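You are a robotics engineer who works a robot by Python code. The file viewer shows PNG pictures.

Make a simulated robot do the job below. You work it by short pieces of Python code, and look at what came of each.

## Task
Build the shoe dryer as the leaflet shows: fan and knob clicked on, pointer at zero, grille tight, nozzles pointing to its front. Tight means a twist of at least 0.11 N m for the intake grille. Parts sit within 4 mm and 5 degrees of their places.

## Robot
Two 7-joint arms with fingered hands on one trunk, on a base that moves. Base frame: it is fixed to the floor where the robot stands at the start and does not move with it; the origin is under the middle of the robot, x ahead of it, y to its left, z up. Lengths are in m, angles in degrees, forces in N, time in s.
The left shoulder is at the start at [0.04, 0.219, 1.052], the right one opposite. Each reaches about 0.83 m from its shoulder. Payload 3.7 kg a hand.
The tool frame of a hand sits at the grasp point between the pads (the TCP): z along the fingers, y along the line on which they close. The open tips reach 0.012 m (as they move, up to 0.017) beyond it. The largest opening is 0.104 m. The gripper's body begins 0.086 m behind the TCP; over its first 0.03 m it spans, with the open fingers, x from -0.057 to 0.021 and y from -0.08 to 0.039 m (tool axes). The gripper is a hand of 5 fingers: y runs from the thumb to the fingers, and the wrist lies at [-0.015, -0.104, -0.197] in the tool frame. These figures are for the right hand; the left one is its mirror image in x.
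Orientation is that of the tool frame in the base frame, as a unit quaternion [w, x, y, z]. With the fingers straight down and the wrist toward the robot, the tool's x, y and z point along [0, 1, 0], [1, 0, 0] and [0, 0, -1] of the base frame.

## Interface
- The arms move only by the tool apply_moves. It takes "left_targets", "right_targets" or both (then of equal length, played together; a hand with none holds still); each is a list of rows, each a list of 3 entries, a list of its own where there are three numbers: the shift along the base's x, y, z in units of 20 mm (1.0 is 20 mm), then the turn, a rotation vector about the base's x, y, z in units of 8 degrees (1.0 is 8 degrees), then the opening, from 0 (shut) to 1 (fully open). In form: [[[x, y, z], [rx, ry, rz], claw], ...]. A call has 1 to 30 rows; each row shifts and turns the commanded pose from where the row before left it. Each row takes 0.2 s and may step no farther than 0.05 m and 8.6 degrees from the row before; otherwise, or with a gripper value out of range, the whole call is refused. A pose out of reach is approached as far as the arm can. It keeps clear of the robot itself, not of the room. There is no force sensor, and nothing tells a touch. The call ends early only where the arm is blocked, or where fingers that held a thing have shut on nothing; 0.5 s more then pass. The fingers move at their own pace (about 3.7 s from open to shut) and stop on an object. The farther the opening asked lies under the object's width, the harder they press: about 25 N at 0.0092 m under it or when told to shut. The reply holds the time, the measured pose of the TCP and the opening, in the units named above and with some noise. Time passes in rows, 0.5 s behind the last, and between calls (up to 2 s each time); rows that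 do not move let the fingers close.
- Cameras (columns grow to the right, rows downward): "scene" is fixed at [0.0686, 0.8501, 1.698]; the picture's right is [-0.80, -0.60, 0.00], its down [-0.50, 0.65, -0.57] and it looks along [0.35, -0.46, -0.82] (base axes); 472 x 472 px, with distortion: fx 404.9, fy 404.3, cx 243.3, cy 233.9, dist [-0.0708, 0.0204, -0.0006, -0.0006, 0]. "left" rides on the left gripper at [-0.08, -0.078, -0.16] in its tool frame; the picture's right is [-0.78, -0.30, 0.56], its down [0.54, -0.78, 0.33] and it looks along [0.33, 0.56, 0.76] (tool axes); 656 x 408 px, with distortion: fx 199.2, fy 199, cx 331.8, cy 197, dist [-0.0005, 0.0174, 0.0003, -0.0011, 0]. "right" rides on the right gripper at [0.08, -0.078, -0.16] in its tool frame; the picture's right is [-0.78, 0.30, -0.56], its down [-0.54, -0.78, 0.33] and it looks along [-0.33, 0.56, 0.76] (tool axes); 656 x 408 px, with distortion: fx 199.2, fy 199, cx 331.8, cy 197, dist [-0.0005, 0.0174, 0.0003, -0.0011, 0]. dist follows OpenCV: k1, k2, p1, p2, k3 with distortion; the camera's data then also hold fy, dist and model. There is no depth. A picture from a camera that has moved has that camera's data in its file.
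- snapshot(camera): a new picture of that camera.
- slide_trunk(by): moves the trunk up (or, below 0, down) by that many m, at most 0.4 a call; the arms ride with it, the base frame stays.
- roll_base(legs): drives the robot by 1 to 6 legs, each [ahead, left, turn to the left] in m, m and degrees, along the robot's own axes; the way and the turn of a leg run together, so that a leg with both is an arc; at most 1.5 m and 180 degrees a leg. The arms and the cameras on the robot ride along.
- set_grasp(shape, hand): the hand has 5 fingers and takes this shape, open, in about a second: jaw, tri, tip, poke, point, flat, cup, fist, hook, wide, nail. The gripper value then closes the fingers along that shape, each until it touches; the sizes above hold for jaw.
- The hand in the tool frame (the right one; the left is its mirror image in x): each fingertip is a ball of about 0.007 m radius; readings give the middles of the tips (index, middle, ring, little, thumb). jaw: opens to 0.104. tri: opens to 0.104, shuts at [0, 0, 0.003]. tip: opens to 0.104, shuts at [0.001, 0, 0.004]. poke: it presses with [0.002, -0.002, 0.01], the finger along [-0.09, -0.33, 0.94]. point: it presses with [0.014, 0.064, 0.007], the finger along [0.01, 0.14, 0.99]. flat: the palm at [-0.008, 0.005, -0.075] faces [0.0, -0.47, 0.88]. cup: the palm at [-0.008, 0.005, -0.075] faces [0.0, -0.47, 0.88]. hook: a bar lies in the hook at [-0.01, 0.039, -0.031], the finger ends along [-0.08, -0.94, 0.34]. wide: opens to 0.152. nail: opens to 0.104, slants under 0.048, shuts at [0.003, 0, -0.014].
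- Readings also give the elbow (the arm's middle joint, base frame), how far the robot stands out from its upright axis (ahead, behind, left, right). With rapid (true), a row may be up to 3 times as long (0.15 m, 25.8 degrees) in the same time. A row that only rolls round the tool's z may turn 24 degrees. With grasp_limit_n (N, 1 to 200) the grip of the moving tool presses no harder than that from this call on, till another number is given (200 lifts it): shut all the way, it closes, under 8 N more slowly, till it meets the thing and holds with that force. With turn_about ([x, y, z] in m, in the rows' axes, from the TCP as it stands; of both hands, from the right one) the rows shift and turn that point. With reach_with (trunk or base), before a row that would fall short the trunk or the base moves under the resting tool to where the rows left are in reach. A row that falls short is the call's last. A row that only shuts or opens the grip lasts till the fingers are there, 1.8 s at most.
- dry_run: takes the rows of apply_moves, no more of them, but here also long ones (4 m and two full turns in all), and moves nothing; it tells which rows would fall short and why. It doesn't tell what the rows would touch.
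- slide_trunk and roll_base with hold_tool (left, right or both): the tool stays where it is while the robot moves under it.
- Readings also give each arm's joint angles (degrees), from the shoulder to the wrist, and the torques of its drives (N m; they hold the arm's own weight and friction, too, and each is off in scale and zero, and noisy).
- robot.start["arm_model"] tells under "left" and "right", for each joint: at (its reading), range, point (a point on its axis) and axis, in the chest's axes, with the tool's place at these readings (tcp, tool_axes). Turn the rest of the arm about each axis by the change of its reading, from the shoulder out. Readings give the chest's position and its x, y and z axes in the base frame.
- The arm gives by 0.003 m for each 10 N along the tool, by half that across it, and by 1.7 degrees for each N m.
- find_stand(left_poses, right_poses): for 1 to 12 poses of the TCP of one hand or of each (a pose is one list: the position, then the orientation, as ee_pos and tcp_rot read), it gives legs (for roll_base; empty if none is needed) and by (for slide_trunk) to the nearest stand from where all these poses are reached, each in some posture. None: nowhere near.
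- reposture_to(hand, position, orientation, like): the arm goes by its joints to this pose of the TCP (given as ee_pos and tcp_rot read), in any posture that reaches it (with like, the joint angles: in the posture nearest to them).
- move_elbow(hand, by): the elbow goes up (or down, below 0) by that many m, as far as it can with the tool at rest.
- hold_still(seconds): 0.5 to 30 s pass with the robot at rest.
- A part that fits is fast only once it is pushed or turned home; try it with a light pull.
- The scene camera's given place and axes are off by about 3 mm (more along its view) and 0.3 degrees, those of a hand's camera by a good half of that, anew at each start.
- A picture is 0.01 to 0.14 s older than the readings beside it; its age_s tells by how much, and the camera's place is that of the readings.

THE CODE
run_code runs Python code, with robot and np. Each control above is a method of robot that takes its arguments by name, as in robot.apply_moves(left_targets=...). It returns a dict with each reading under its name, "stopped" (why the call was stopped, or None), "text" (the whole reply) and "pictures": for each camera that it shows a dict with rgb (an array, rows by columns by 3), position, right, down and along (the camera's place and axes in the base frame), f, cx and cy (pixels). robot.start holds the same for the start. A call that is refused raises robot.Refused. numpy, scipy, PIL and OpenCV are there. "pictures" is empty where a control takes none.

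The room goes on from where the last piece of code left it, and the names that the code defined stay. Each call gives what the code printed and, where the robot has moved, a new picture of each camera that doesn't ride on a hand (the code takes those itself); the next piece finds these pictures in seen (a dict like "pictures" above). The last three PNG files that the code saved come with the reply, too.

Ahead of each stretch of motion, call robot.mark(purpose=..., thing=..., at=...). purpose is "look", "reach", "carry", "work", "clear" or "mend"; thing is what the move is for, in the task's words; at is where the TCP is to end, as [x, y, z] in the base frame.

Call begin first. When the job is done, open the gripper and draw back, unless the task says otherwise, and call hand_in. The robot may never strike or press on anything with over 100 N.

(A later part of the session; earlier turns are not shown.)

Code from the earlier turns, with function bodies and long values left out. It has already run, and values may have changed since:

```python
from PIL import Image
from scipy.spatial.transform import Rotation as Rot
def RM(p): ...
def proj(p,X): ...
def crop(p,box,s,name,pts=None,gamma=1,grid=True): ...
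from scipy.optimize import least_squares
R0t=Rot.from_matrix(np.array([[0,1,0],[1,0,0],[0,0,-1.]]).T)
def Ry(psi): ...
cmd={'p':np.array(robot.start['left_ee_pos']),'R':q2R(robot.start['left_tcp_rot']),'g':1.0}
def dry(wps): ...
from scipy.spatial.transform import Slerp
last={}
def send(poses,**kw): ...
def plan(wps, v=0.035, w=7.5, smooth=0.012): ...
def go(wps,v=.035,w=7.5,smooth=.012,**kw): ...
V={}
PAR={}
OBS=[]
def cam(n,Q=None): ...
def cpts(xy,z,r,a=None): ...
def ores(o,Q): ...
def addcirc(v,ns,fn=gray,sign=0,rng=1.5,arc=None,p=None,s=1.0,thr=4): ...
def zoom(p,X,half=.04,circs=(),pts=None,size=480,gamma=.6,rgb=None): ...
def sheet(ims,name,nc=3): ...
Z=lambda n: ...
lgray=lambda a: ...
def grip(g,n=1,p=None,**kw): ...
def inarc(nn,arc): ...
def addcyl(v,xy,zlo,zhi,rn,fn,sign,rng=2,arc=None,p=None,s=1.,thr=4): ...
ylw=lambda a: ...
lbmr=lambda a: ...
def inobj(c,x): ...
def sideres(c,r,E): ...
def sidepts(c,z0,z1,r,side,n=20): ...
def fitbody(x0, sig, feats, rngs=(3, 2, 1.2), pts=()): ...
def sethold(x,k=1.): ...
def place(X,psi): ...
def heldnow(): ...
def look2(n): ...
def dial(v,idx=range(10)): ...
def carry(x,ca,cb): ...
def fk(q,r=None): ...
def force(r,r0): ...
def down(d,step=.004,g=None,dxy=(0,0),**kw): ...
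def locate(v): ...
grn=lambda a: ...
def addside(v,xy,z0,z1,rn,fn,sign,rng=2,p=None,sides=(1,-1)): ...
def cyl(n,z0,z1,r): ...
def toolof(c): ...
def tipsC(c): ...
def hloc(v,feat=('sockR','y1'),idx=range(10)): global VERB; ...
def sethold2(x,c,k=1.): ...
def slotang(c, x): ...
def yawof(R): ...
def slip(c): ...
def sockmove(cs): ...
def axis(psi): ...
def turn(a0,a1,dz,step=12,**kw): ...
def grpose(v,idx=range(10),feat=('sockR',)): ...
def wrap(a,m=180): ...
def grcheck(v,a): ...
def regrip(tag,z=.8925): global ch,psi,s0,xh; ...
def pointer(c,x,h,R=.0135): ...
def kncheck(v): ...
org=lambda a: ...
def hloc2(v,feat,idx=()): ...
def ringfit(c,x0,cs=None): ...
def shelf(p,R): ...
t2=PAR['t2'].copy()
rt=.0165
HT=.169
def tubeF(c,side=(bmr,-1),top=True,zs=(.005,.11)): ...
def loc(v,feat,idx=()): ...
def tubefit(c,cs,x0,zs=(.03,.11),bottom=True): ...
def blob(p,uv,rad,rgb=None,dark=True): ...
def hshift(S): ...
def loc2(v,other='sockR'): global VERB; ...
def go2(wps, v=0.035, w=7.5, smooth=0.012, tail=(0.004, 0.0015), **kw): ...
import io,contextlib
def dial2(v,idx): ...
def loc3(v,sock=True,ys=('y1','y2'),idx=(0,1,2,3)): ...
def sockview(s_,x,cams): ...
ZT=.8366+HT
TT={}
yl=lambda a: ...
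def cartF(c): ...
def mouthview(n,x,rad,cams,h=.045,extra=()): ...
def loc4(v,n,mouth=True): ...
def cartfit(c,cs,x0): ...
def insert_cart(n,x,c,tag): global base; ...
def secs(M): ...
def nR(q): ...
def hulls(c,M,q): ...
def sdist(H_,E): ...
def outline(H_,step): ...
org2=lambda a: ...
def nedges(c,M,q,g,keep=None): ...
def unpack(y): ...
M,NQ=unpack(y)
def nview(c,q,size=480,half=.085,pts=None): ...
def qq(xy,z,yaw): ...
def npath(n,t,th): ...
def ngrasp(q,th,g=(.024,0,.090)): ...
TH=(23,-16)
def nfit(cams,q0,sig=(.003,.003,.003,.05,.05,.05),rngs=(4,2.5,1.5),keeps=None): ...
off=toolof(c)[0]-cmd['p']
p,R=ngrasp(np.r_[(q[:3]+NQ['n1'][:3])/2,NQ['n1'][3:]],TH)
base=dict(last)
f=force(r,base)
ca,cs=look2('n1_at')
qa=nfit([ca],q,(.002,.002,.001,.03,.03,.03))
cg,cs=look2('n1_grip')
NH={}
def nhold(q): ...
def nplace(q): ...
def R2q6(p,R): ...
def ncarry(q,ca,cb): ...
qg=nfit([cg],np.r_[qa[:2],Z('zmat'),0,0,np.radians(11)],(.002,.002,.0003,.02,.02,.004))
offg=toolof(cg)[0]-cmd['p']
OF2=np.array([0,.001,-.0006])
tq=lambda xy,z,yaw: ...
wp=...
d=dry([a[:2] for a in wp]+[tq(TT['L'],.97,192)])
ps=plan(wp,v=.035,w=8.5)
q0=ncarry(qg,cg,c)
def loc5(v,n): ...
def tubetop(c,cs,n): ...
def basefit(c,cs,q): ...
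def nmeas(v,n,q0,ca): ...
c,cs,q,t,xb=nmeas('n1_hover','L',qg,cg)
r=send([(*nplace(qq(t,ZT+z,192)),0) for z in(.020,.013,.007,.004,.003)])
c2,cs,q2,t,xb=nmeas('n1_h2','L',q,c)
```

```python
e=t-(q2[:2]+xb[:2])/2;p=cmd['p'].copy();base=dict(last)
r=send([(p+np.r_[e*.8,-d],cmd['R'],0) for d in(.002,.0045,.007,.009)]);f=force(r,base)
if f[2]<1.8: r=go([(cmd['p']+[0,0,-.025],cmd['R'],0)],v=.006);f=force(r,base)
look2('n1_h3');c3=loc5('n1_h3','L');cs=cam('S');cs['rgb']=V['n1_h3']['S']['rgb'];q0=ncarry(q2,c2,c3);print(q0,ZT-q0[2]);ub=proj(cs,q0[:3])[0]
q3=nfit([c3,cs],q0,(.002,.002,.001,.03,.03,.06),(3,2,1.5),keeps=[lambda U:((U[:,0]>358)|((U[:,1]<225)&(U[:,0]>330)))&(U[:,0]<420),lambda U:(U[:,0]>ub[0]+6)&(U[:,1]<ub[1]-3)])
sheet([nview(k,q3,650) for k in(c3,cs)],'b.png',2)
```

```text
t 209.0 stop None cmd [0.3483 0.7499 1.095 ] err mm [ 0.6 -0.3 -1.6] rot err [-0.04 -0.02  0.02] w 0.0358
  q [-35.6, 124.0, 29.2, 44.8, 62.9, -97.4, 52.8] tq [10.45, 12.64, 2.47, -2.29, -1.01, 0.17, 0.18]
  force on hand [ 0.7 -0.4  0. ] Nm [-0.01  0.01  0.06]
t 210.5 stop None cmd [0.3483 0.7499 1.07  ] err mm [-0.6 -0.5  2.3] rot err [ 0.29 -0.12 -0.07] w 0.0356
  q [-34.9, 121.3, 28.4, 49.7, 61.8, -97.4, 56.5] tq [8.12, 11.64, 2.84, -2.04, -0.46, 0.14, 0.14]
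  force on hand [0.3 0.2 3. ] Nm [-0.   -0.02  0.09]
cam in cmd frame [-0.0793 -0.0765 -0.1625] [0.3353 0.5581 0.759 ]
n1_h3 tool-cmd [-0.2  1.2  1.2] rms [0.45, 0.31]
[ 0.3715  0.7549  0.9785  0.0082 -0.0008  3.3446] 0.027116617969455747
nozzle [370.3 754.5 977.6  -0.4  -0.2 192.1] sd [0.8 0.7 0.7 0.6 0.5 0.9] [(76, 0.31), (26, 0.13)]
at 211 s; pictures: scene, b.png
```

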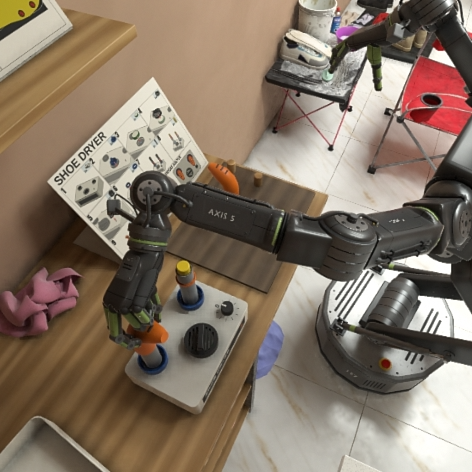

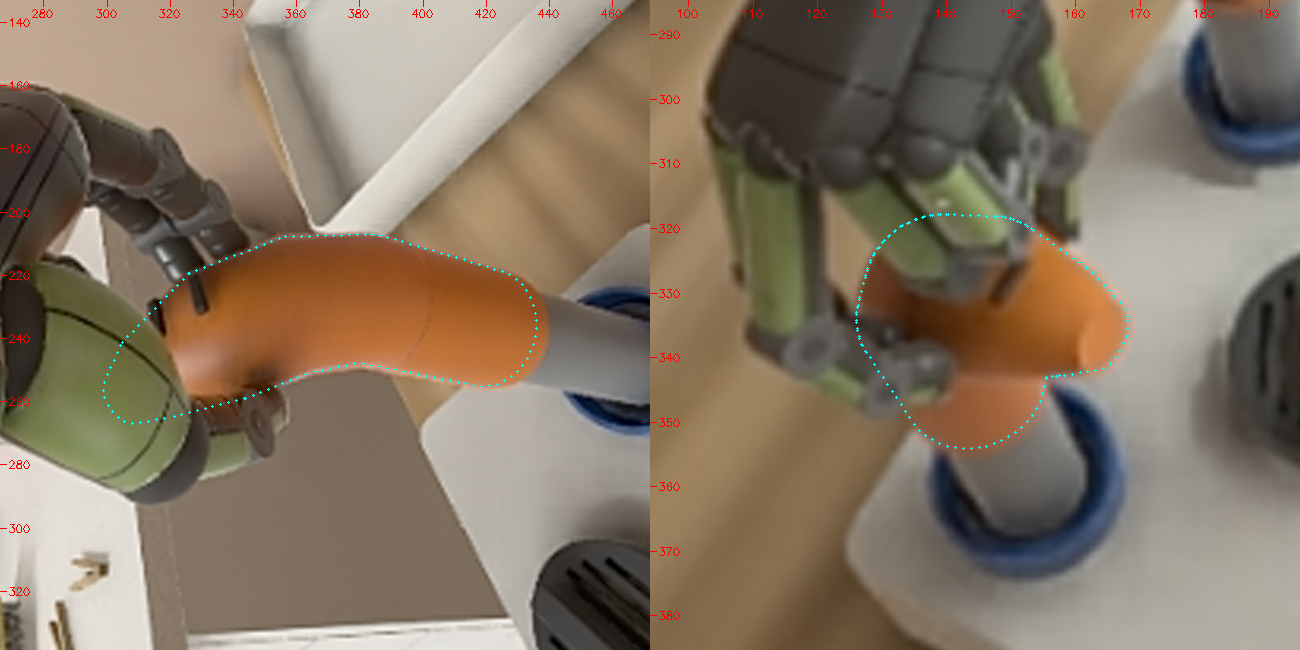

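```python
robot.mark(purpose='work',thing='nozzle',at=[float(v) for v in cmd['p']])
r=down(.0045,.0023,grasp_limit_n=18);force(r,base)
look2('n1_h4');c4_=loc5('n1_h4','L');cs=cam('S');cs['rgb']=V['n1_h4']['S']['rgb'];q0=ncarry(q2,c2,c4_);print(q0,ZT-q0[2])
q4=nfit([c4_,cs],q0,(.002,.002,.001,.03,.03,.06),(3,2,1.5),keeps=[lambda U:((U[:,0]>358)|((U[:,1]<225)&(U[:,0]>330)))&(U[:,0]<420),lambda U:(U[:,0]>ub[0]+6)&(U[:,1]<ub[1]-3)])
Image.fromarray(np.hstack([crop(k,(385,205,455,265),10,None,gamma=1) for k in (c3,c4_)])).save('a.png')
k=cam('y2_pre');sheet([zoom(k,np.r_[TT['R'],.985],.03,[(TT['R'],ZT,rt),(TT['R'],ZT-.03,.0197),(TT['R'],ZT-.0355,.0197)],size=600),zoom(cam('gr_pre'),np.r_[t2,.96],.03,[(t2,Z('zmat')+HT,rt),(t2,Z('zmat')+HT-.03,.0197),(t2,Z('zmat')+HT-.0355,.0197)],size=600)],'b.png',2)
```

```text
t 211.2 stop None cmd [0.3483 0.7499 1.0655] err mm [-0.8 -1.2  4.7] rot err [ 0.52  0.13 -0.09] w 0.0348
  q [-34.9, 121.1, 28.3, 50.1, 61.6, -97.3, 56.8] tq [6.48, 9.31, 2.3, -1.58, 0.61, 0.08, 0.13]
  force on hand [0.2 0.6 9. ] Nm [ 0.04 -0.    0.12]
cam in cmd frame [-0.0776 -0.0773 -0.1648] [0.3328 0.5608 0.7581]
n1_h4 tool-cmd [-0.6  0.5  4.7] rms [0.52, 0.38]
[ 0.3715  0.7544  0.9775  0.0114 -0.0033  3.3424] 0.028109786884920718
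nozzle [369.4 754.7 977.2   0.2  -0.  192.3] sd [0.9 0.8 0.6 0.6 0.5 0.8] [(77, 0.32), (27, 0.12)]
at 211 s; pictures: scene, a.png, b.png
```

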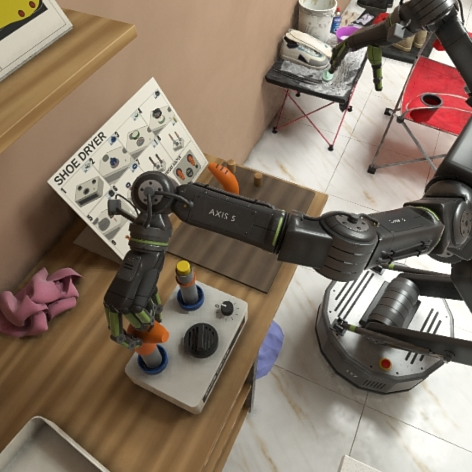

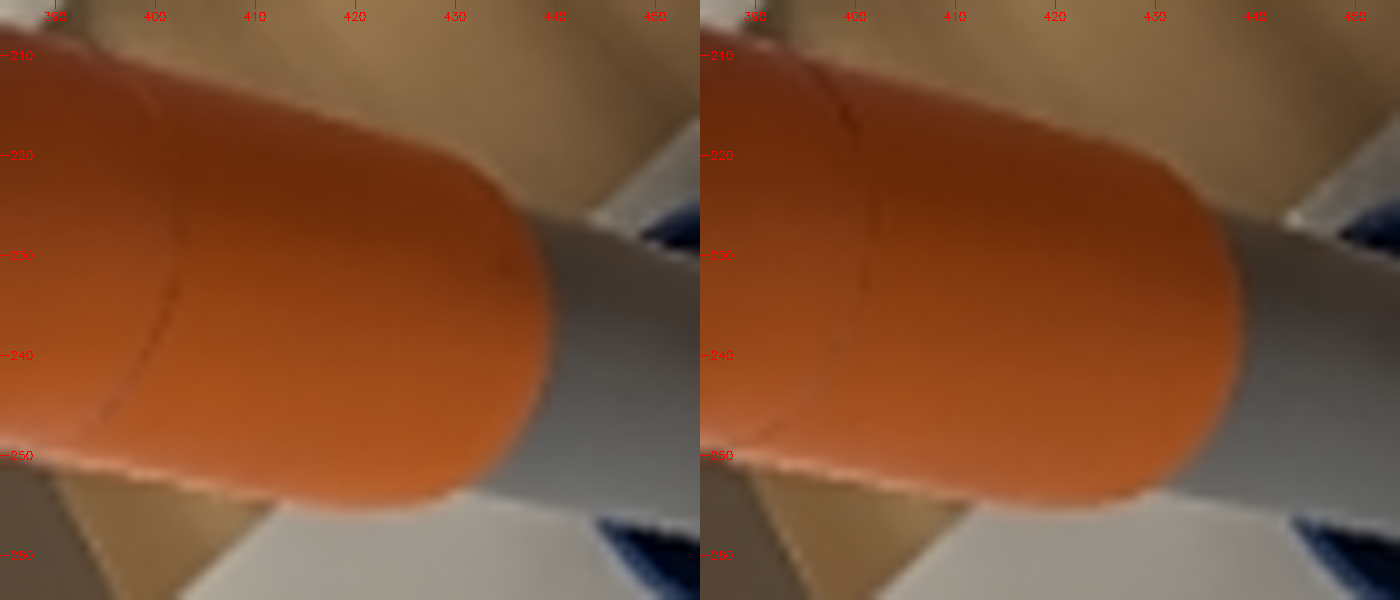

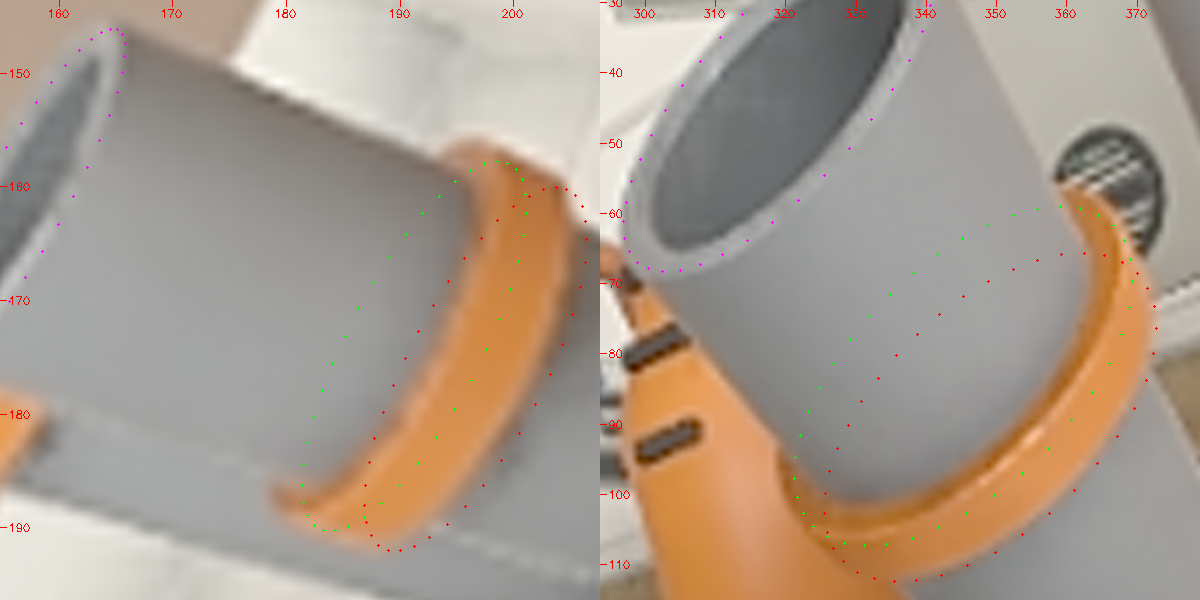

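```python
TH=(23,-9);p,R=ngrasp(NQ['n2'],TH);zt_=R.apply([0,0,1]);Rr=cmd['R'];p_=np.r_[cmd['p'][:2],1.0705]
app=[(p_-Rr.apply([0,0,.035])+[0,0,.035],Rr,.57),(*ngrasp(qq((.42,.52),1.03,115),TH),.57),(*ngrasp(qq((.47,.38),.98,50),TH),.57),(p-zt_*.11,R,.57),(p-zt_*.045,R,.57)]
wp=[a[:2] for a in app]+[(p,R),(p+[0,0,.09],R),ngrasp(qq((.46,.36),1.0,60),TH),ngrasp(qq((.41,.47),1.05,125),TH),ngrasp(qq(TT['R'],1.048,192),TH),ngrasp(qq(TT['R'],ZT-.03,192),TH)]
d=dry(wp);print(np.min([np.array(shelf(*a))[:,0] for a in wp],0),len(plan(app,w=8.5)));assert 'every row' in d['text'],d['text']
robot.mark(purpose='clear',thing='nozzle',at=[float(v) for v in app[0][0]])
r=send([(p_,Rr,0),(p_,Rr,.54),(p_,Rr,.54)])
robot.mark(purpose='reach',thing='nozzle',at=[float(v) for v in p])
r=go(app,w=8.5)
c,cs=look2('n2_pre');print(r['left_fingertips'])
qL=nfit([cs],qq(t,.9772,192),(.0007,.0007,.0005,.01,.01,.1),(3,2,1.5),keeps=[lambda U:U[:,1]<345])
q=nfit([c],NQ['n2'],(.002,.002,.001,.003,.003,.001));off=toolof(c)[0]-cmd['p'];print(off,q[:3]-NQ['n2'][:3])
sheet([nview(c,NQ['n2'],650,pts=tipsC(c)),nview(cs,qL,650)],'b.png',2)
```

```text
[0.06  0.085 0.151] 27
t 213.0 stop None cmd [0.3483 0.7499 1.0705] err mm [ 0.2  0.5 -1.7] rot err [-0.04 -0.02  0.02] w 0.0561
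  q [-34.9, 121.2, 28.3, 49.8, 61.9, -97.4, 56.5] tq [9.78, 13.64, 2.94, -2.27, -0.98, 0.05, 0.19]
t 218.8 stop None cmd [0.5491 0.2832 0.9459] err mm [ 1.6  0.1 -0.5] rot err [-0.03  0.11  0.15] w 0.0588
  q [-55.6, 120.2, 53.2, 86.8, 144.7, -49.6, -85.5] tq [12.99, 6.37, 6.01, -1.74, 0.53, 0.58, 0.18]
cam in cmd frame [-0.0797 -0.0773 -0.16  ] [0.3356 0.5552 0.761 ]
[[-0.0091, 0.0366, 0.0043], [0.0085, 0.0351, 0.0037], [0.025, -0.0072, -0.0555], [0.0353, -0.008, -0.0622], [0.0006, -0.0378, 0.0026]]
nozzle [371.7 752.9 977.3  -1.8   0.1 192.5] sd [0.7 1.  0.5 0.9 0.4 1. ] [(108, 0.17)]
nozzle [544.7 276.3 810.2   0.6   0.   11.8] sd [0.3 0.3 0.5 0.2 0.2 0.1] [(156, 0.2)]
[ 0.0011 -0.0008 -0.0005] [-0.0004  0.0001 -0.0014]
at 219 s; pictures: scene, b.png
```

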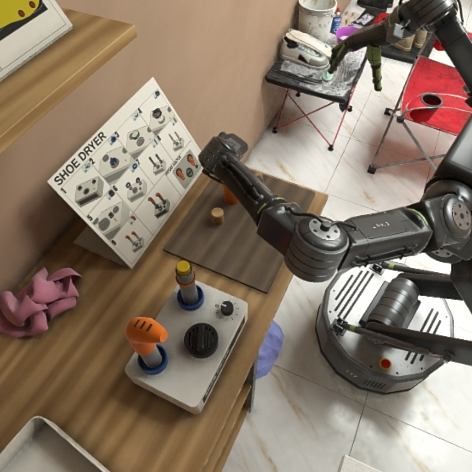

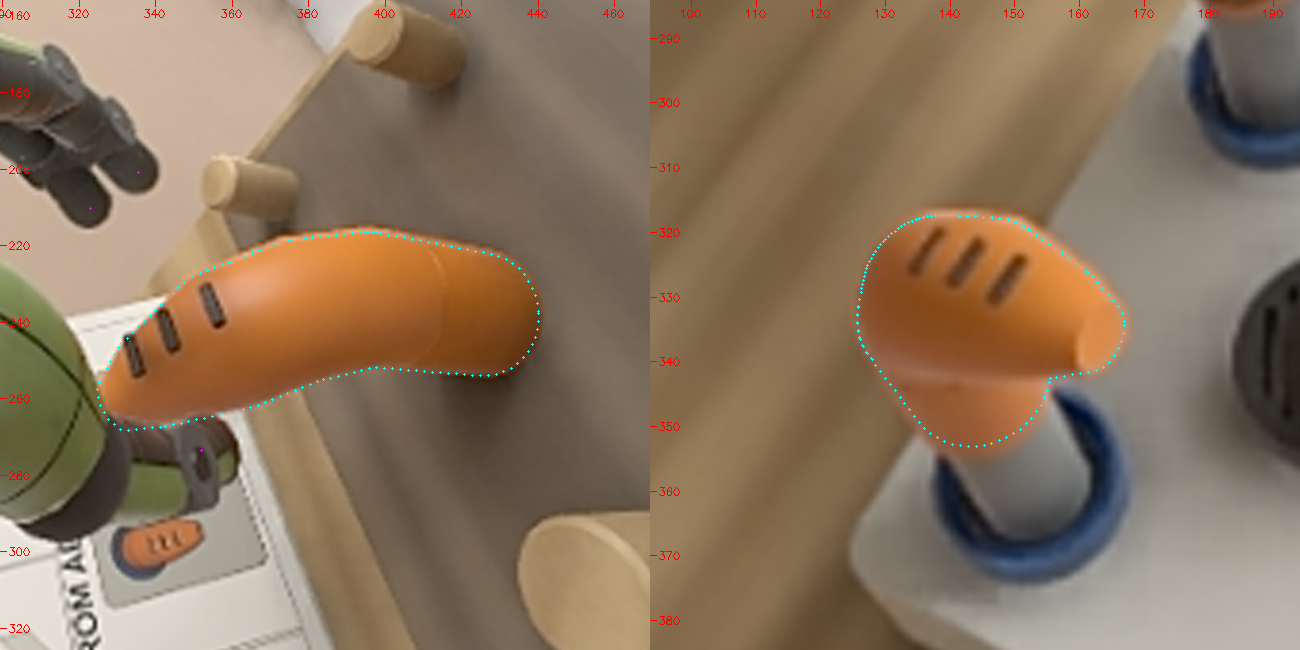

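```python
p,R=ngrasp(np.r_[(q[:3]+NQ['n2'][:3])/2,NQ['n2'][3:]],TH);base=dict(last)
r=go([(p-off*.7,R,.53)],v=.012);f=force(r,base);assert f[2]<2
r=grip(0,1,grasp_limit_n=14);print(r['left_fingertips']);assert .03<r['left_gripper_width']<.043
cg,cs=look2('n2_grip');qg=nfit([cg],np.r_[NQ['n2'][:5],np.radians(11.5)],(.002,.002,.0003,.02,.02,.004))
offg=toolof(cg)[0]-cmd['p'];nhold(np.r_[qg[:3]-offg,qg[3:]])
OF2=np.array([-.0005,.001,-.001])
wp=[(cmd['p']+[0,0,.09],cmd['R'],0),(*tq((.46,.36),1.0,60),0),(*tq((.41,.47),1.05,130),0),(*tq(TT['R'],1.05,190),0),(*tq(TT['R'],1.030,192),0)]
d=dry([a[:2] for a in wp]+[tq(TT['R'],.97,192)]);assert 'every row' in d['text'],d['text']
robot.mark(purpose='carry',thing='nozzle',at=[float(v) for v in tq(TT['R'],ZT-.03,192)[0]])
ps=plan(wp,v=.035,w=8.5);print(len(ps));r=send(ps)
c,cs=look2('n2_hover');print(r['left_fingertips'])
crop(c,(0,0,656,408),2,'a.png',gamma=.8)
q0=ncarry(qg,cg,c);print(q0)
sheet([nview(k,q0,650) for k in(c,cs)],'b.png',2)
```

```text
t 220.3 stop None cmd [0.5664 0.2808 0.9045] err mm [-1.1 -1.1 -1.1] rot err [ 0.08 -0.02  0.19] w 0.0548
  q [-62.8, 122.3, 54.4, 83.7, 146.7, -46.0, -90.5] tq [12.62, 4.8, 6.13, -2.02, 0.57, 0.52, 0.11]
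  force on hand [ 0.7 -1.1 -0.8] Nm [0.07 0.03 0.07]
t 222.0 stop None cmd [0.5664 0.2808 0.9045] err mm [-1.3 -0.7 -1.1] rot err [-0.03  0.11  0.15] w 0.0365
  q [-62.8, 122.3, 54.4, 83.7, 146.7, -46.0, -90.5] tq [13.12, 5.04, 5.95, -1.69, 0.55, 0.46, 0.09]
[[-0.0096, 0.0237, 0.0042], [0.0089, 0.025, 0.0041], [0.0246, -0.0074, -0.0604], [0.0362, -0.007, -0.0659], [0.0, -0.0268, 0.0033]]
cam in cmd frame [-0.0789 -0.0775 -0.1611] [0.3361 0.5549 0.761 ]
nozzle [547.2 276.3 809.4  -0.3  -0.4   5. ] sd [0.5 0.3 0.7 0.4 0.7 0.8] [(132, 0.3)]
27
t 227.9 stop None cmd [0.3836 0.5945 1.1268] err mm [-0.2 -0.9 -0.3] rot err [-0.01  0.16  0.07] w 0.0365
  q [-31.8, 143.7, 11.5, 52.3, 95.6, -111.3, 71.3] tq [10.95, 10.15, 2.08, -4.41, -0.87, -0.22, 0.12]
cam in cmd frame [-0.0809 -0.0754 -0.1606] [0.3361 0.5564 0.76  ]
[[-0.0096, 0.0237, 0.0042], [0.0096, 0.025, 0.0028], [0.0249, -0.0046, -0.0657], [0.0369, -0.0054, -0.0712], [0.0, -0.0268, 0.0033]]
[ 0.4037  0.6037  1.0311 -0.0005  0.0018  3.3489]
at 228 s; pictures: scene, a.png, b.png
```

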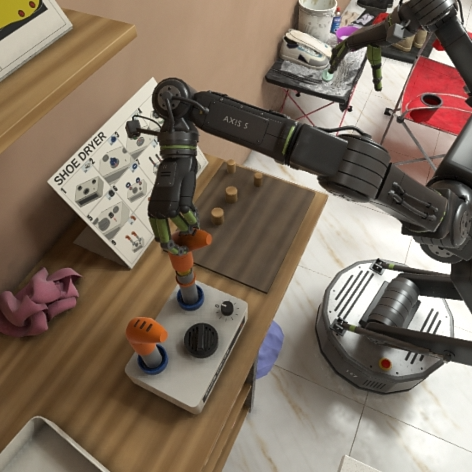

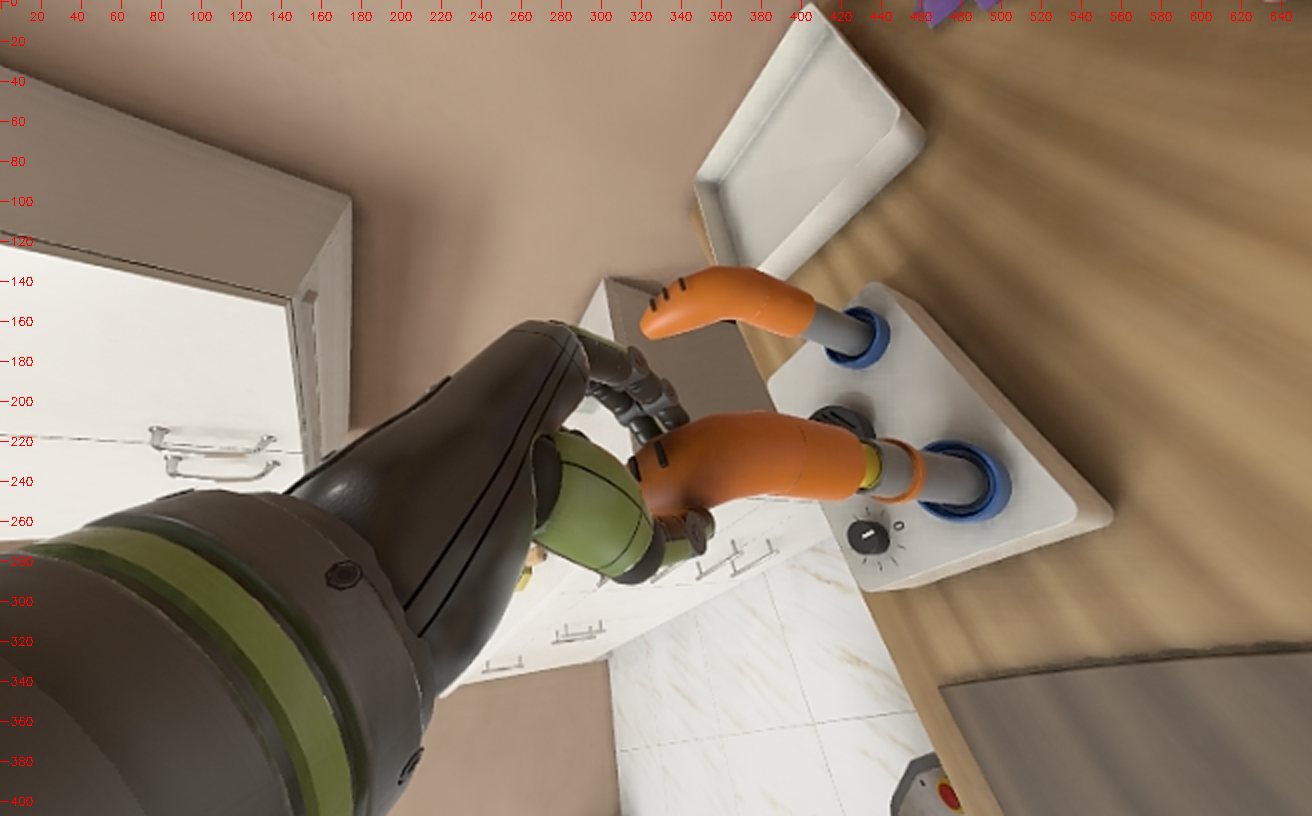

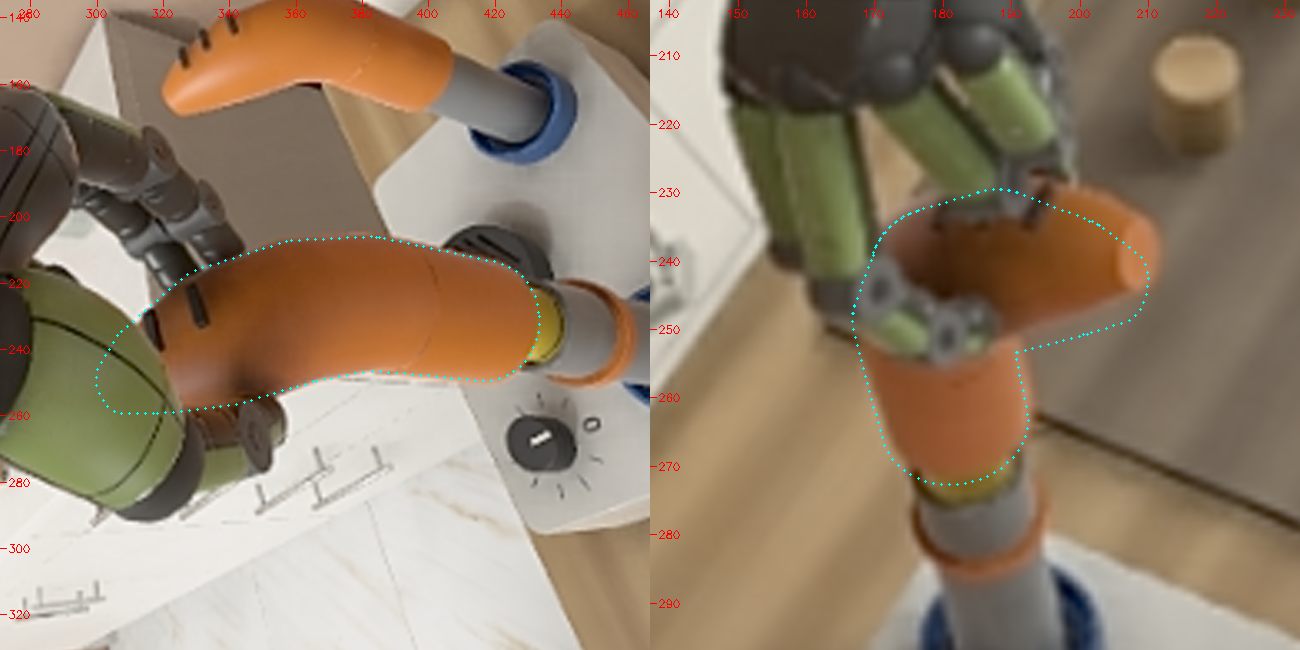

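```python
def loc5(v,n):
    with contextlib.redirect_stdout(io.StringIO()):
        for g in(3,1.5,1.2):
            addcirc(v,('T%s_'%n,'zC','rC'),org,-1,g,(-70,50));addcirc(v,('TL_','zC','rC'),org,-1,g,(-70,0))
            addcyl(v,'kn2','zk0','zk1','rknob',lgray,1,g,(130,50))
            if g<3: dial2(v,(0,1,2,3))
            c=locate(v)
    print(v,'tool-cmd',np.round((toolof(c)[0]-V[v]['cp'])*1000,1),'rms',[round(float(np.sqrt(np.mean((ores(o,PAR)*o[4])**2))),2) for o in OBS if o[1]==v]);return c
qg2=np.r_[NQ['n2'][:5],np.radians(12)]
c,cs,q,t,xb=nmeas('n2_hover','R',qg2,cg)
cs0=cam('S');cs0['rgb']=V['n2_hover']['S']['rgb'];qL=nfit([c,cs0],qL,(.001,.001,.001,.02,.02,.1),(3,2,1.5),keeps=[lambda U:U[:,0]<395,lambda U:U[:,1]<345])
```

```text
n2_hover tool-cmd [-1.4  1.2 -0.9] rms [0.35, 0.43, 0.42, 0.2, 0.43, 0.3]
nozzle [ 403.1  600.9 1032.2   -0.7    1.5  197. ] sd [0.3 0.2 0.4 0.3 0.3 0.7] [(100, 0.19), (62, 0.3)]
body [ 404.   602.2 1005.4] tilt [-0.  0.] sd [0.1 0.1 0.3] [0. 0.] [(33, 0.09, 0.31), (29, 0.16, 0.34), (12, 0.35, 0.64), (15, 0.23, 0.37)]
body [ 403.1  601.  1032. ] tilt [-0.7  1.6] sd [0.2 0.1 0.3] [0.2 0.3] [(31, 0.01, 0.35), (21, 0.04, 0.69), (19, -0.06, 0.4), (20, 0.04, 0.13)]
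tube [0.1655 0.3166] to tube [0.8536 1.2934] [0.9062 1.2028]
nozzle [371.9 753.2 977.8  -1.3  -0.1 192. ] sd [0.4 0.6 0.3 0.6 0.3 0.7] [(136, 0.31), (108, 0.24)]
at 228 s; pictures: b.png
```

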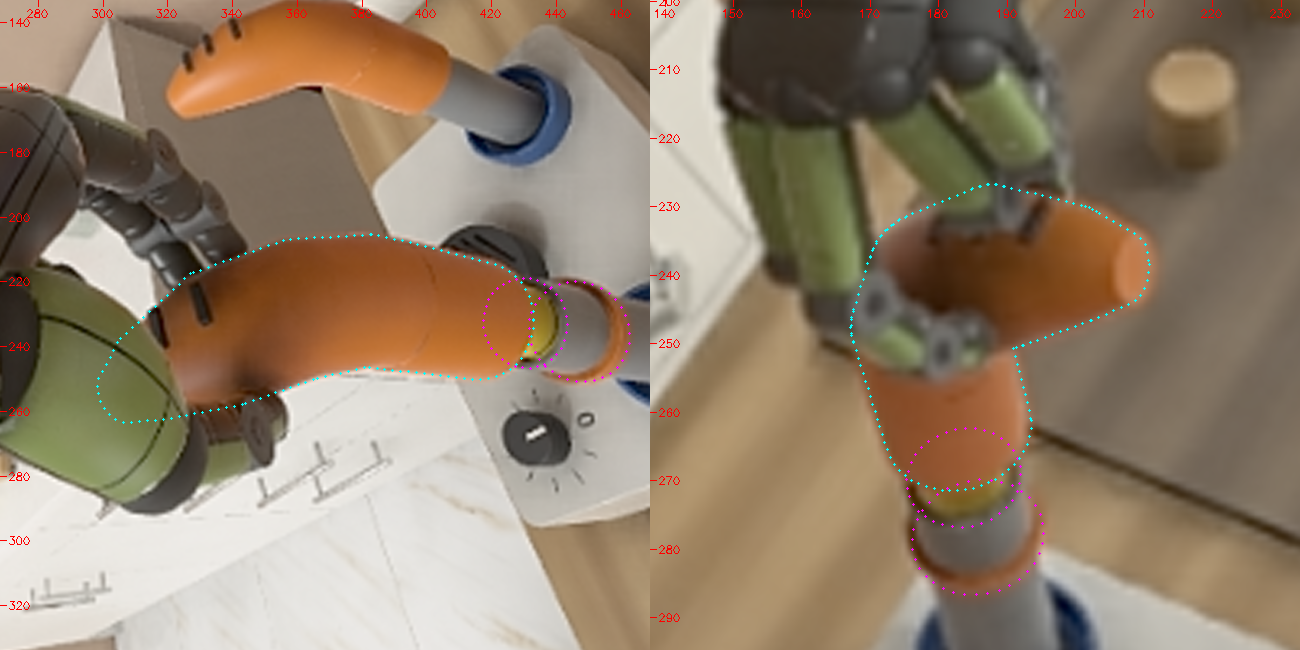

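```python
print(q,t,cmd['p'])
nhold(q)
pp=nplace(qq(t,ZT+.003,192))
robot.mark(purpose='carry',thing='right nozzle',at=[float(v) for v in pp[0]])
r=send([(*nplace(qq(t,ZT+z,192)),0) for z in(.020,.013,.007,.004,.003)])
print(r['stopped'],cmd['p'])
look2('n2_h2')
c2,cs,q2,t,xb=nmeas('n2_h2','R',q,c)
print(q2,t,xb)
```

```text
[ 0.4031  0.6009  1.0322 -0.0124  0.0257  3.4374] [0.404  0.6022] [0.3836 0.5945 1.1268]
t 229.2 stop None cmd [0.3814 0.5966 1.1026] err mm [-0.  -1.2 -0.4] rot err [-0.07  0.37  0.25] w 0.0365
  q [-27.0, 140.2, 11.0, 63.5, 93.6, -107.0, 76.1] tq [11.15, 10.09, 2.37, -4.06, -0.89, -0.22, 0.14]
None [0.3814 0.5966 1.1026]
cam in cmd frame [-0.0818 -0.0766 -0.1606] [0.34   0.5543 0.7598]
n2_h2 tool-cmd [-1.   0.5 -0.8] rms [0.37, 0.52, 0.41, 0.17, 0.1, 0.41, 0.12]
nozzle [ 404.   601.5 1008.5   -0.5   -0.2  193.7] sd [0.3 0.2 0.4 0.3 0.3 0.7] [(99, 0.26), (59, 0.22)]
body [ 404.   602.1 1005.5] tilt [-0.  0.] sd [0.1 0.1 0.2] [0. 0.] [(32, 0.09, 0.31), (28, 0.17, 0.37), (9, 0.61, 0.15), (15, 0.27, 0.58)]
body [ 404.1  601.4 1008.9] tilt [-0.5 -0.2] sd [0.2 0.1 0.3] [0.3 0.3] [(29, -0.01, 0.28), (27, -0.19, 0.47), (19, -0.25, 0.37), (20, -0.03, 0.17)]
tube [0.1576 0.3076] to tube [0.0031 0.679 ] [-0.131   0.7125]
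[ 0.404   0.6015  1.0085 -0.0094 -0.0029  3.3797] [0.404  0.6021] [ 0.4041  0.6014  1.0089 -0.0093 -0.0035]
at 229 s; pictures: scene, b.png
```

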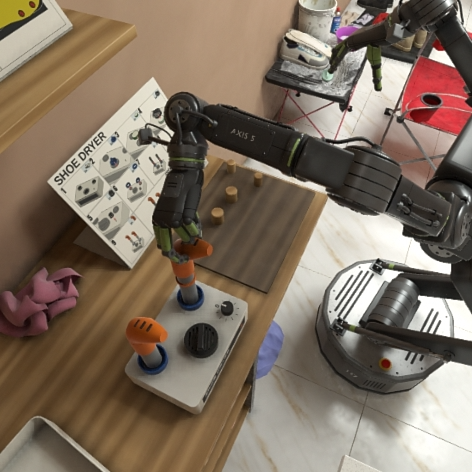

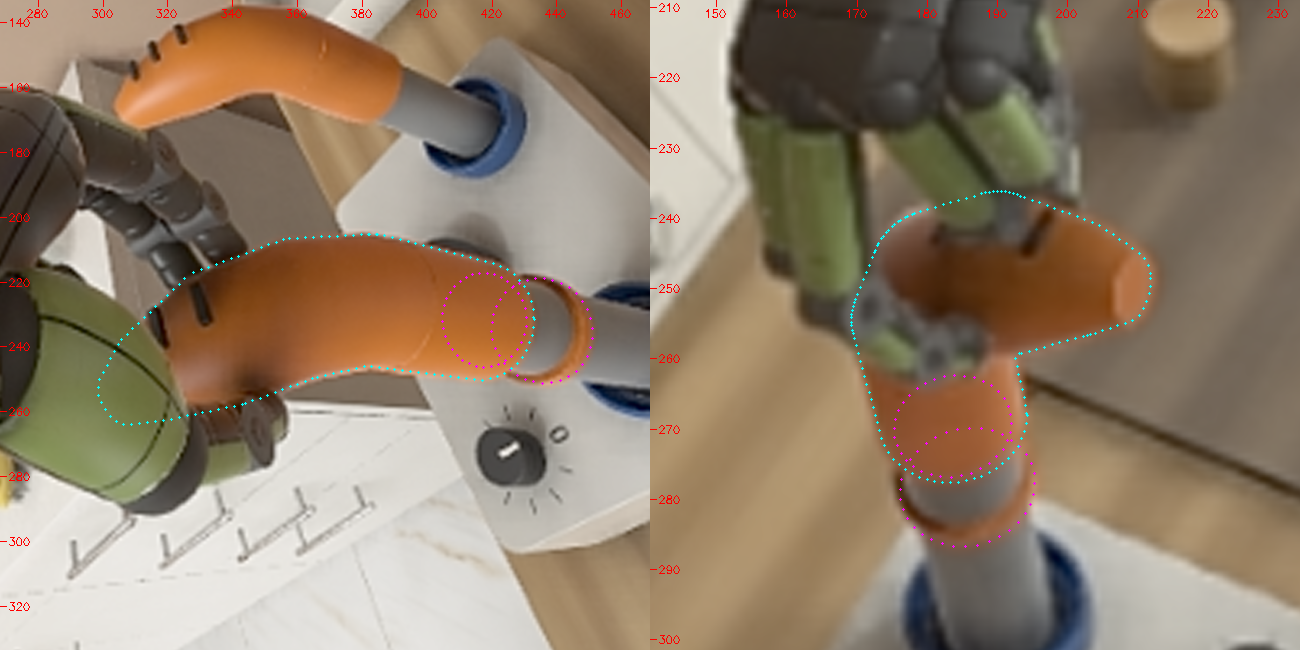

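```python
e=t-(q2[:2]+xb[:2])/2; base=dict(last)
print('e',e*1000)
from scipy.spatial.transform import Rotation as Rot
dR=Rot.from_rotvec([0,0,np.radians(-1.4)])
piv=np.array([q2[0],q2[1],cmd['p'][2]])
p1=piv+dR.apply(cmd['p']-piv)+np.r_[e*.8,0]
R1=dR*cmd['R']
robot.mark(purpose='carry',thing='right nozzle',at=[float(v) for v in p1+[0,0,-.034]])
r=send([(p1+[0,0,-z],R1,0) for z in(.001,.003,.005,.007,.009)])
f=force(r,base); print('f',f)
if f[2]<1.8:
    r=go([(cmd['p']+[0,0,-.025],cmd['R'],0)],v=.006)
    f=force(last,base); print('f',f)
ch,cs=look2('n2_on')
```

```text
e [-0.064   0.6958]
t 230.6 stop None cmd [0.3813 0.5977 1.0936] err mm [-0.5 -0.1 -0.7] rot err [0.01 0.11 0.1 ] w 0.0365
  q [-26.0, 139.1, 10.7, 66.3, 92.7, -105.5, 77.1] tq [10.35, 10.24, 2.72, -4.53, -0.85, -0.23, 0.13]
  force on hand [-0.3  0.3 -0.4] Nm [ 0.03 -0.02 -0.03]
f [-0.3313  0.2508 -0.4117  0.0338 -0.0165 -0.0269]
t 232.1 stop None cmd [0.3813 0.5977 1.0686] err mm [-1.6 -1.7  2.7] rot err [0.36 0.03 0.03] w 0.0365
  q [-26.4, 137.6, 10.5, 69.7, 92.2, -104.3, 80.7] tq [8.06, 8.86, 2.18, -2.88, -0.07, 0.13, 0.19]
  force on hand [-0.8  0.8  5.8] Nm [-0.04 -0.03 -0.03]
f [-0.8158  0.7542  5.8421 -0.0421 -0.0349 -0.0337]
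cam in cmd frame [-0.0794 -0.0787 -0.1627] [0.3359 0.5582 0.7587]
at 232 s; pictures: scene
```

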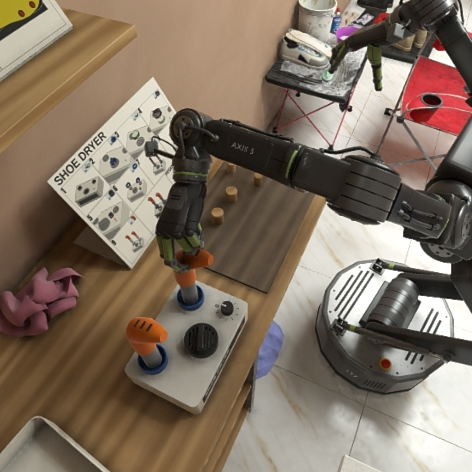

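```python
try:
    c3,cs,q3,t3,xb3=nmeas('n2_on','R',q2,c2)
    print(q3,t3,xb3)
except Exception as ex:
    import traceback; traceback.print_exc()
```

```text
n2_on tool-cmd [-1.3  0.6  1.4] rms [0.21, 0.34, 0.37, 0.14, 0.24, 0.03]
nozzle [404.  601.  973.6  -1.9   0.2 196. ] sd [0.4 0.3 0.6 0.4 0.4 0.9] [(106, 0.49), (62, 0.46)]
body [ 403.6  601.8 1005.7] tilt [-0. -0.] sd [0.1 0.1 0.2] [0. 0.] [(32, 0.08, 0.24), (29, -0.02, 0.31), (2, -0.01, 0.28)]
body [403.8 601.9 972. ] tilt [-0.2 -0.4] sd [0.2 0.2 0.3] [0.6 0.8] [(32, -0.01, 0.24), (29, -0.06, 0.37), (20, -0.04, 0.55), (20, -0.09, 0.09)]
tube [-0.1984 -0.0542] to tube [-0.3691  0.756 ] [-0.1619 -0.0741]
[ 0.404   0.601   0.9736 -0.0339  0.0034  3.421 ] [0.4036 0.6018] [ 0.4038  0.6019  0.972  -0.0028 -0.0064]
at 232 s; pictures: b.png
```

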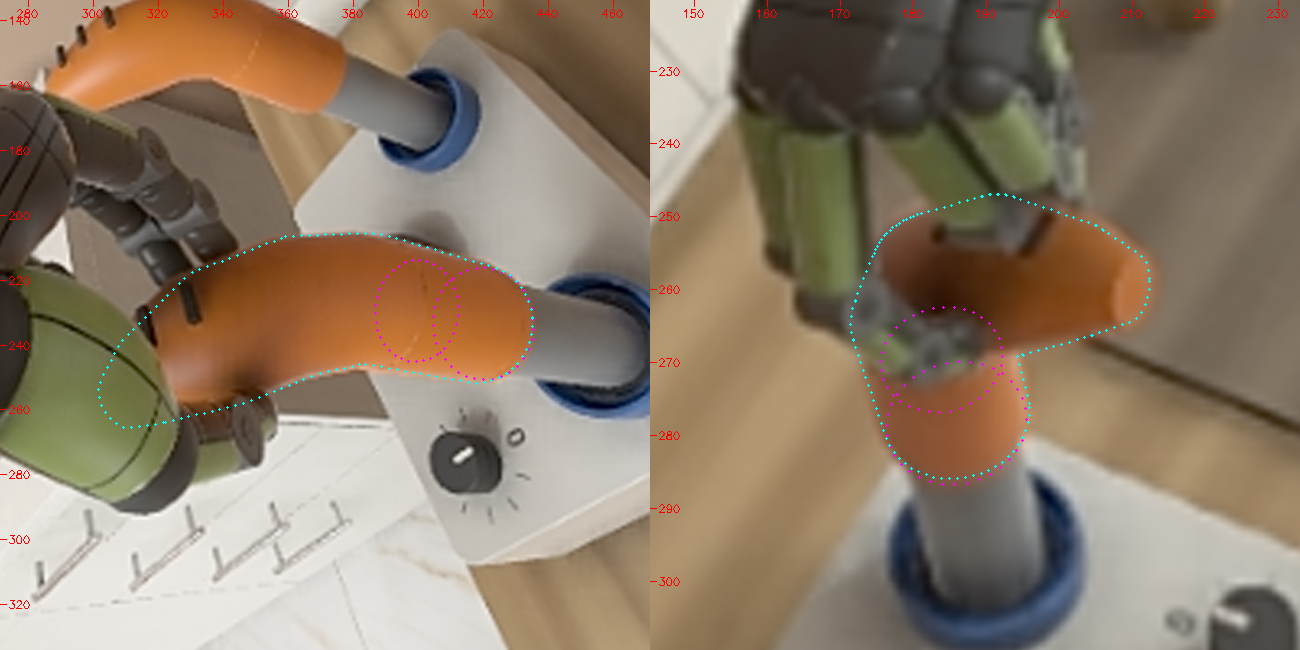

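```python
q0=ncarry(q2,c2,c3); print('carry',q0[:3]*1000,np.degrees(q0[3:]))
ub=proj(cs,q0[:3])[0]
for y0 in (189,192,196):
  for sig in [(.0005,.0005,.0004,.008,.008,.1)]:
    qa=nfit([c3,cs],qq(t,.9772,y0),sig,(3,2,1.5),keeps=[lambda U:((U[:,0]>358)&(U[:,0]<415))|((U[:,1]<225)&(U[:,0]>330)&(U[:,0]<415)),lambda U:(U[:,0]>ub[0]+10)&(U[:,1]<ub[1]+2)])
    qb=nfit([cs],qq(t,.9772,y0),sig,(3,2,1.5),keeps=[lambda U:(U[:,0]>ub[0]+10)&(U[:,1]<ub[1]+2)])
sheet([nview(k,qq(t,.9772,192),650) for k in(c3,cs)],'b.png',2)
```

```text
carry [404.0729 602.4605 976.8155] [ -0.2412  -0.414  192.0797]
nozzle [403.2 602.1 977.5  -0.1   0.1 192.3] sd [0.6 0.3 0.5 0.3 0.3 0.8] [(71, 0.29), (45, 0.23)]
nozzle [404.3 602.2 977.3   0.4  -0.1 191.4] sd [0.7 0.5 0.4 1.1 0.3 2.1] [(42, 0.21)]
nozzle [403.2 602.1 977.5  -0.2   0.1 192.4] sd [0.6 0.3 0.5 0.3 0.3 0.8] [(71, 0.31), (45, 0.24)]
nozzle [404.3 602.2 977.3   0.4  -0.1 191.4] sd [0.7 0.5 0.4 0.9 0.3 1.8] [(44, 0.21)]
nozzle [403.2 602.1 977.5  -0.2   0.1 192.4] sd [0.6 0.3 0.5 0.3 0.3 0.8] [(71, 0.3), (46, 0.24)]
nozzle [404.3 602.3 977.2   0.2  -0.1 192. ] sd [0.7 0.5 0.4 0.6 0.3 1.3] [(43, 0.2)]
at 232 s; pictures: b.png
```

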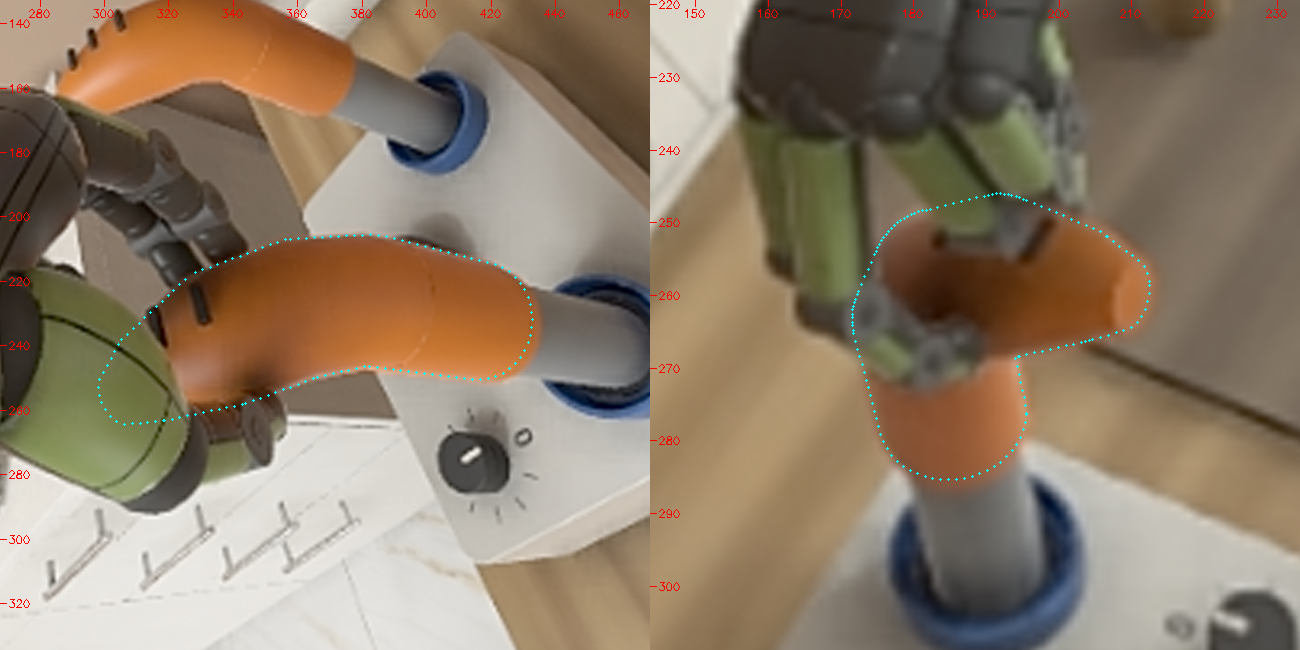

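```python
robot.mark(purpose='work',thing='right nozzle',at=[float(v) for v in cmd['p']+[0,0,-.002]])
r=down(.002,.002,grasp_limit_n=18)
force(last,base)
print(cmd['R'].as_matrix())
p_=cmd['p']+[0,0,.005];Rr=cmd['R']
w1=p_-Rr.apply([0,0,.035])+[0,0,.035]
wp=[(p_,Rr),(w1,Rr),(np.array([.37,.52,1.16]),Rr),(np.array([.36,.42,1.15]),Rr)]
print(w1)
dry(wp)
print([shelf(*w) for w in wp])
```

```text
t 232.5 stop None cmd [0.3813 0.5977 1.0666] err mm [-1.5 -1.5  4.3] rot err [ 0.28 -0.1   0.16] w 0.0365
  q [-26.5, 137.6, 10.5, 69.7, 92.1, -104.2, 80.8] tq [7.48, 7.52, 2.06, -2.84, 0.17, 0.28, 0.1]
  force on hand [-0.6  0.3  7.8] Nm [ 0.02 -0.04  0.05]
[[-0.9194 -0.1192 -0.3747]
 [-0.1553  0.9856  0.0675]
 [ 0.3613  0.1203 -0.9247]]
[0.3944 0.5953 1.139 ]
[[(np.float64(0.122), np.float64(1.31)), (np.float64(0.144), np.float64(1.22)), (np.float64(0.214), np.float64(1.23))], [(np.float64(0.055), np.float64(1.37)), (np.float64(0.077), np.float64(1.29)), (np.float64(0.147), np.float64(1.29))], [(np.float64(0.087), np.float64(1.4)), (np.float64(0.086), np.float64(1.31)), (np.float64(0.156), np.float64(1.31))], [(np.float64(0.16), np.float64(1.39)), (np.float64(0.133), np.float64(1.3)), (np.float64(0.192), np.float64(1.3))]]
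at 233 s; pictures: scene
```

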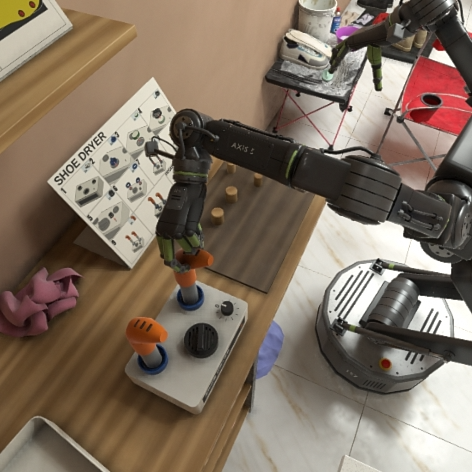

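```python
w1=p_+[.005,-.002,.06]
wp=[(p_,Rr),(w1,Rr),(np.array([.365,.53,1.145]),Rr),(np.array([.33,.42,1.145]),Rr)]
print(dry(wp)['text'])
print([shelf(*w) for w in wp])
print(0.54*.104)
```

```text
left hand would fall short: row 4 (row 4: joint 2, 6 at its end (1 is at the shoulder); short by 0.077 m and 0.0 degrees; another posture of the arm reaches the last pose; with reach_with the robot looks for a place from which the rows are in reach)
left fingertips at the last pose, as now bent (base frame): [[0.332, 0.445, 1.141], [0.318, 0.443, 1.148], [0.332, 0.406, 1.214], [0.323, 0.403, 1.223], [0.33, 0.394, 1.139]]
[[(np.float64(0.122), np.float64(1.31)), (np.float64(0.144), np.float64(1.22)), (np.float64(0.214), np.float64(1.23))], [(np.float64(0.067), np.float64(1.37)), (np.float64(0.089), np.float64(1.28)), (np.float64(0.159), np.float64(1.29))], [(np.float64(0.094), np.float64(1.38)), (np.float64(0.101), np.float64(1.29)), (np.float64(0.171), np.float64(1.3))], [(np.float64(0.184), np.float64(1.38)), (np.float64(0.159), np.float64(1.29)), (np.float64(0.218), np.float64(1.3))]]
0.05616
at 233 s; pictures: scene
```

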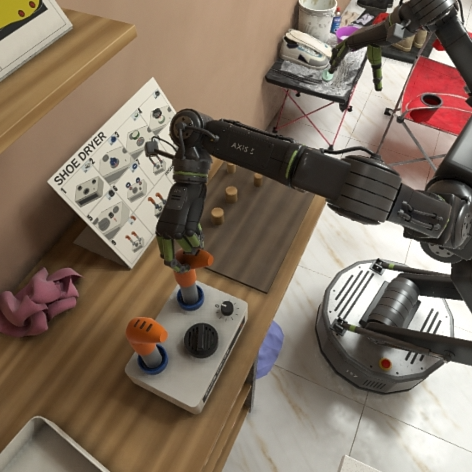

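```python
print((Rr*R0t.inv()).as_rotvec(degrees=True))
for P,psi in [((.38,.42,1.15),65),((.38,.42,1.15),50),((.36,.42,1.14),50),((.35,.42,1.13),40),((.38,.42,1.13),60)]:
    Re=Ry(psi);Rm=Slerp([0,1],Rot.concatenate([Rr,Re]))(.3)
    wp=[(p_,Rr),(w1,Rr),(np.array([.378,.535,1.145]),Rm),(np.array(P),Re)]
    print(P,psi,dry(wp)['text'][:200], min(s[0] for w in wp for s in shelf(*w)))
```

```text
[21.7918 12.9295 96.8137]
(0.38, 0.42, 1.15) 65 every row is in reach
left fingertips at the last pose, as now bent (base frame): [[0.397, 0.438, 1.146], [0.383, 0.446, 1.147], [0.355, 0.425, 1.216], [0.343, 0.43, 1.221], [0.368, 0.396, 1.147]] 0.067
(0.38, 0.42, 1.15) 50 every row is in reach
left fingertips at the last pose, as now bent (base frame): [[0.401, 0.433, 1.146], [0.389, 0.444, 1.147], [0.357, 0.432, 1.216], [0.347, 0.439, 1.221], [0.362, 0.4, 1.147]] 0.067
(0.36, 0.42, 1.14) 50 every row is in reach
left fingertips at the last pose, as now bent (base frame): [[0.381, 0.433, 1.136], [0.369, 0.444, 1.137], [0.337, 0.432, 1.206], [0.327, 0.439, 1.211], [0.342, 0.4, 1.137]] 0.067
(0.35, 0.42, 1.13) 40 every row is in reach
left fingertips at the last pose, as now bent (base frame): [[0.373, 0.429, 1.126], [0.363, 0.442, 1.127], [0.329, 0.435, 1.196], [0.321, 0.444, 1.201], [0.329, 0.404, 1.127]] 0.067
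(0.38, 0.42, 1.13) 60 every row is in reach
left fingertips at the last pose, as now bent (base frame): [[0.398, 0.436, 1.126], [0.385, 0.445, 1.127], [0.355, 0.428, 1.196], [0.344, 0.433, 1.201], [0.366, 0.397, 1.127]] 0.067
at 233 s; pictures: scene
```

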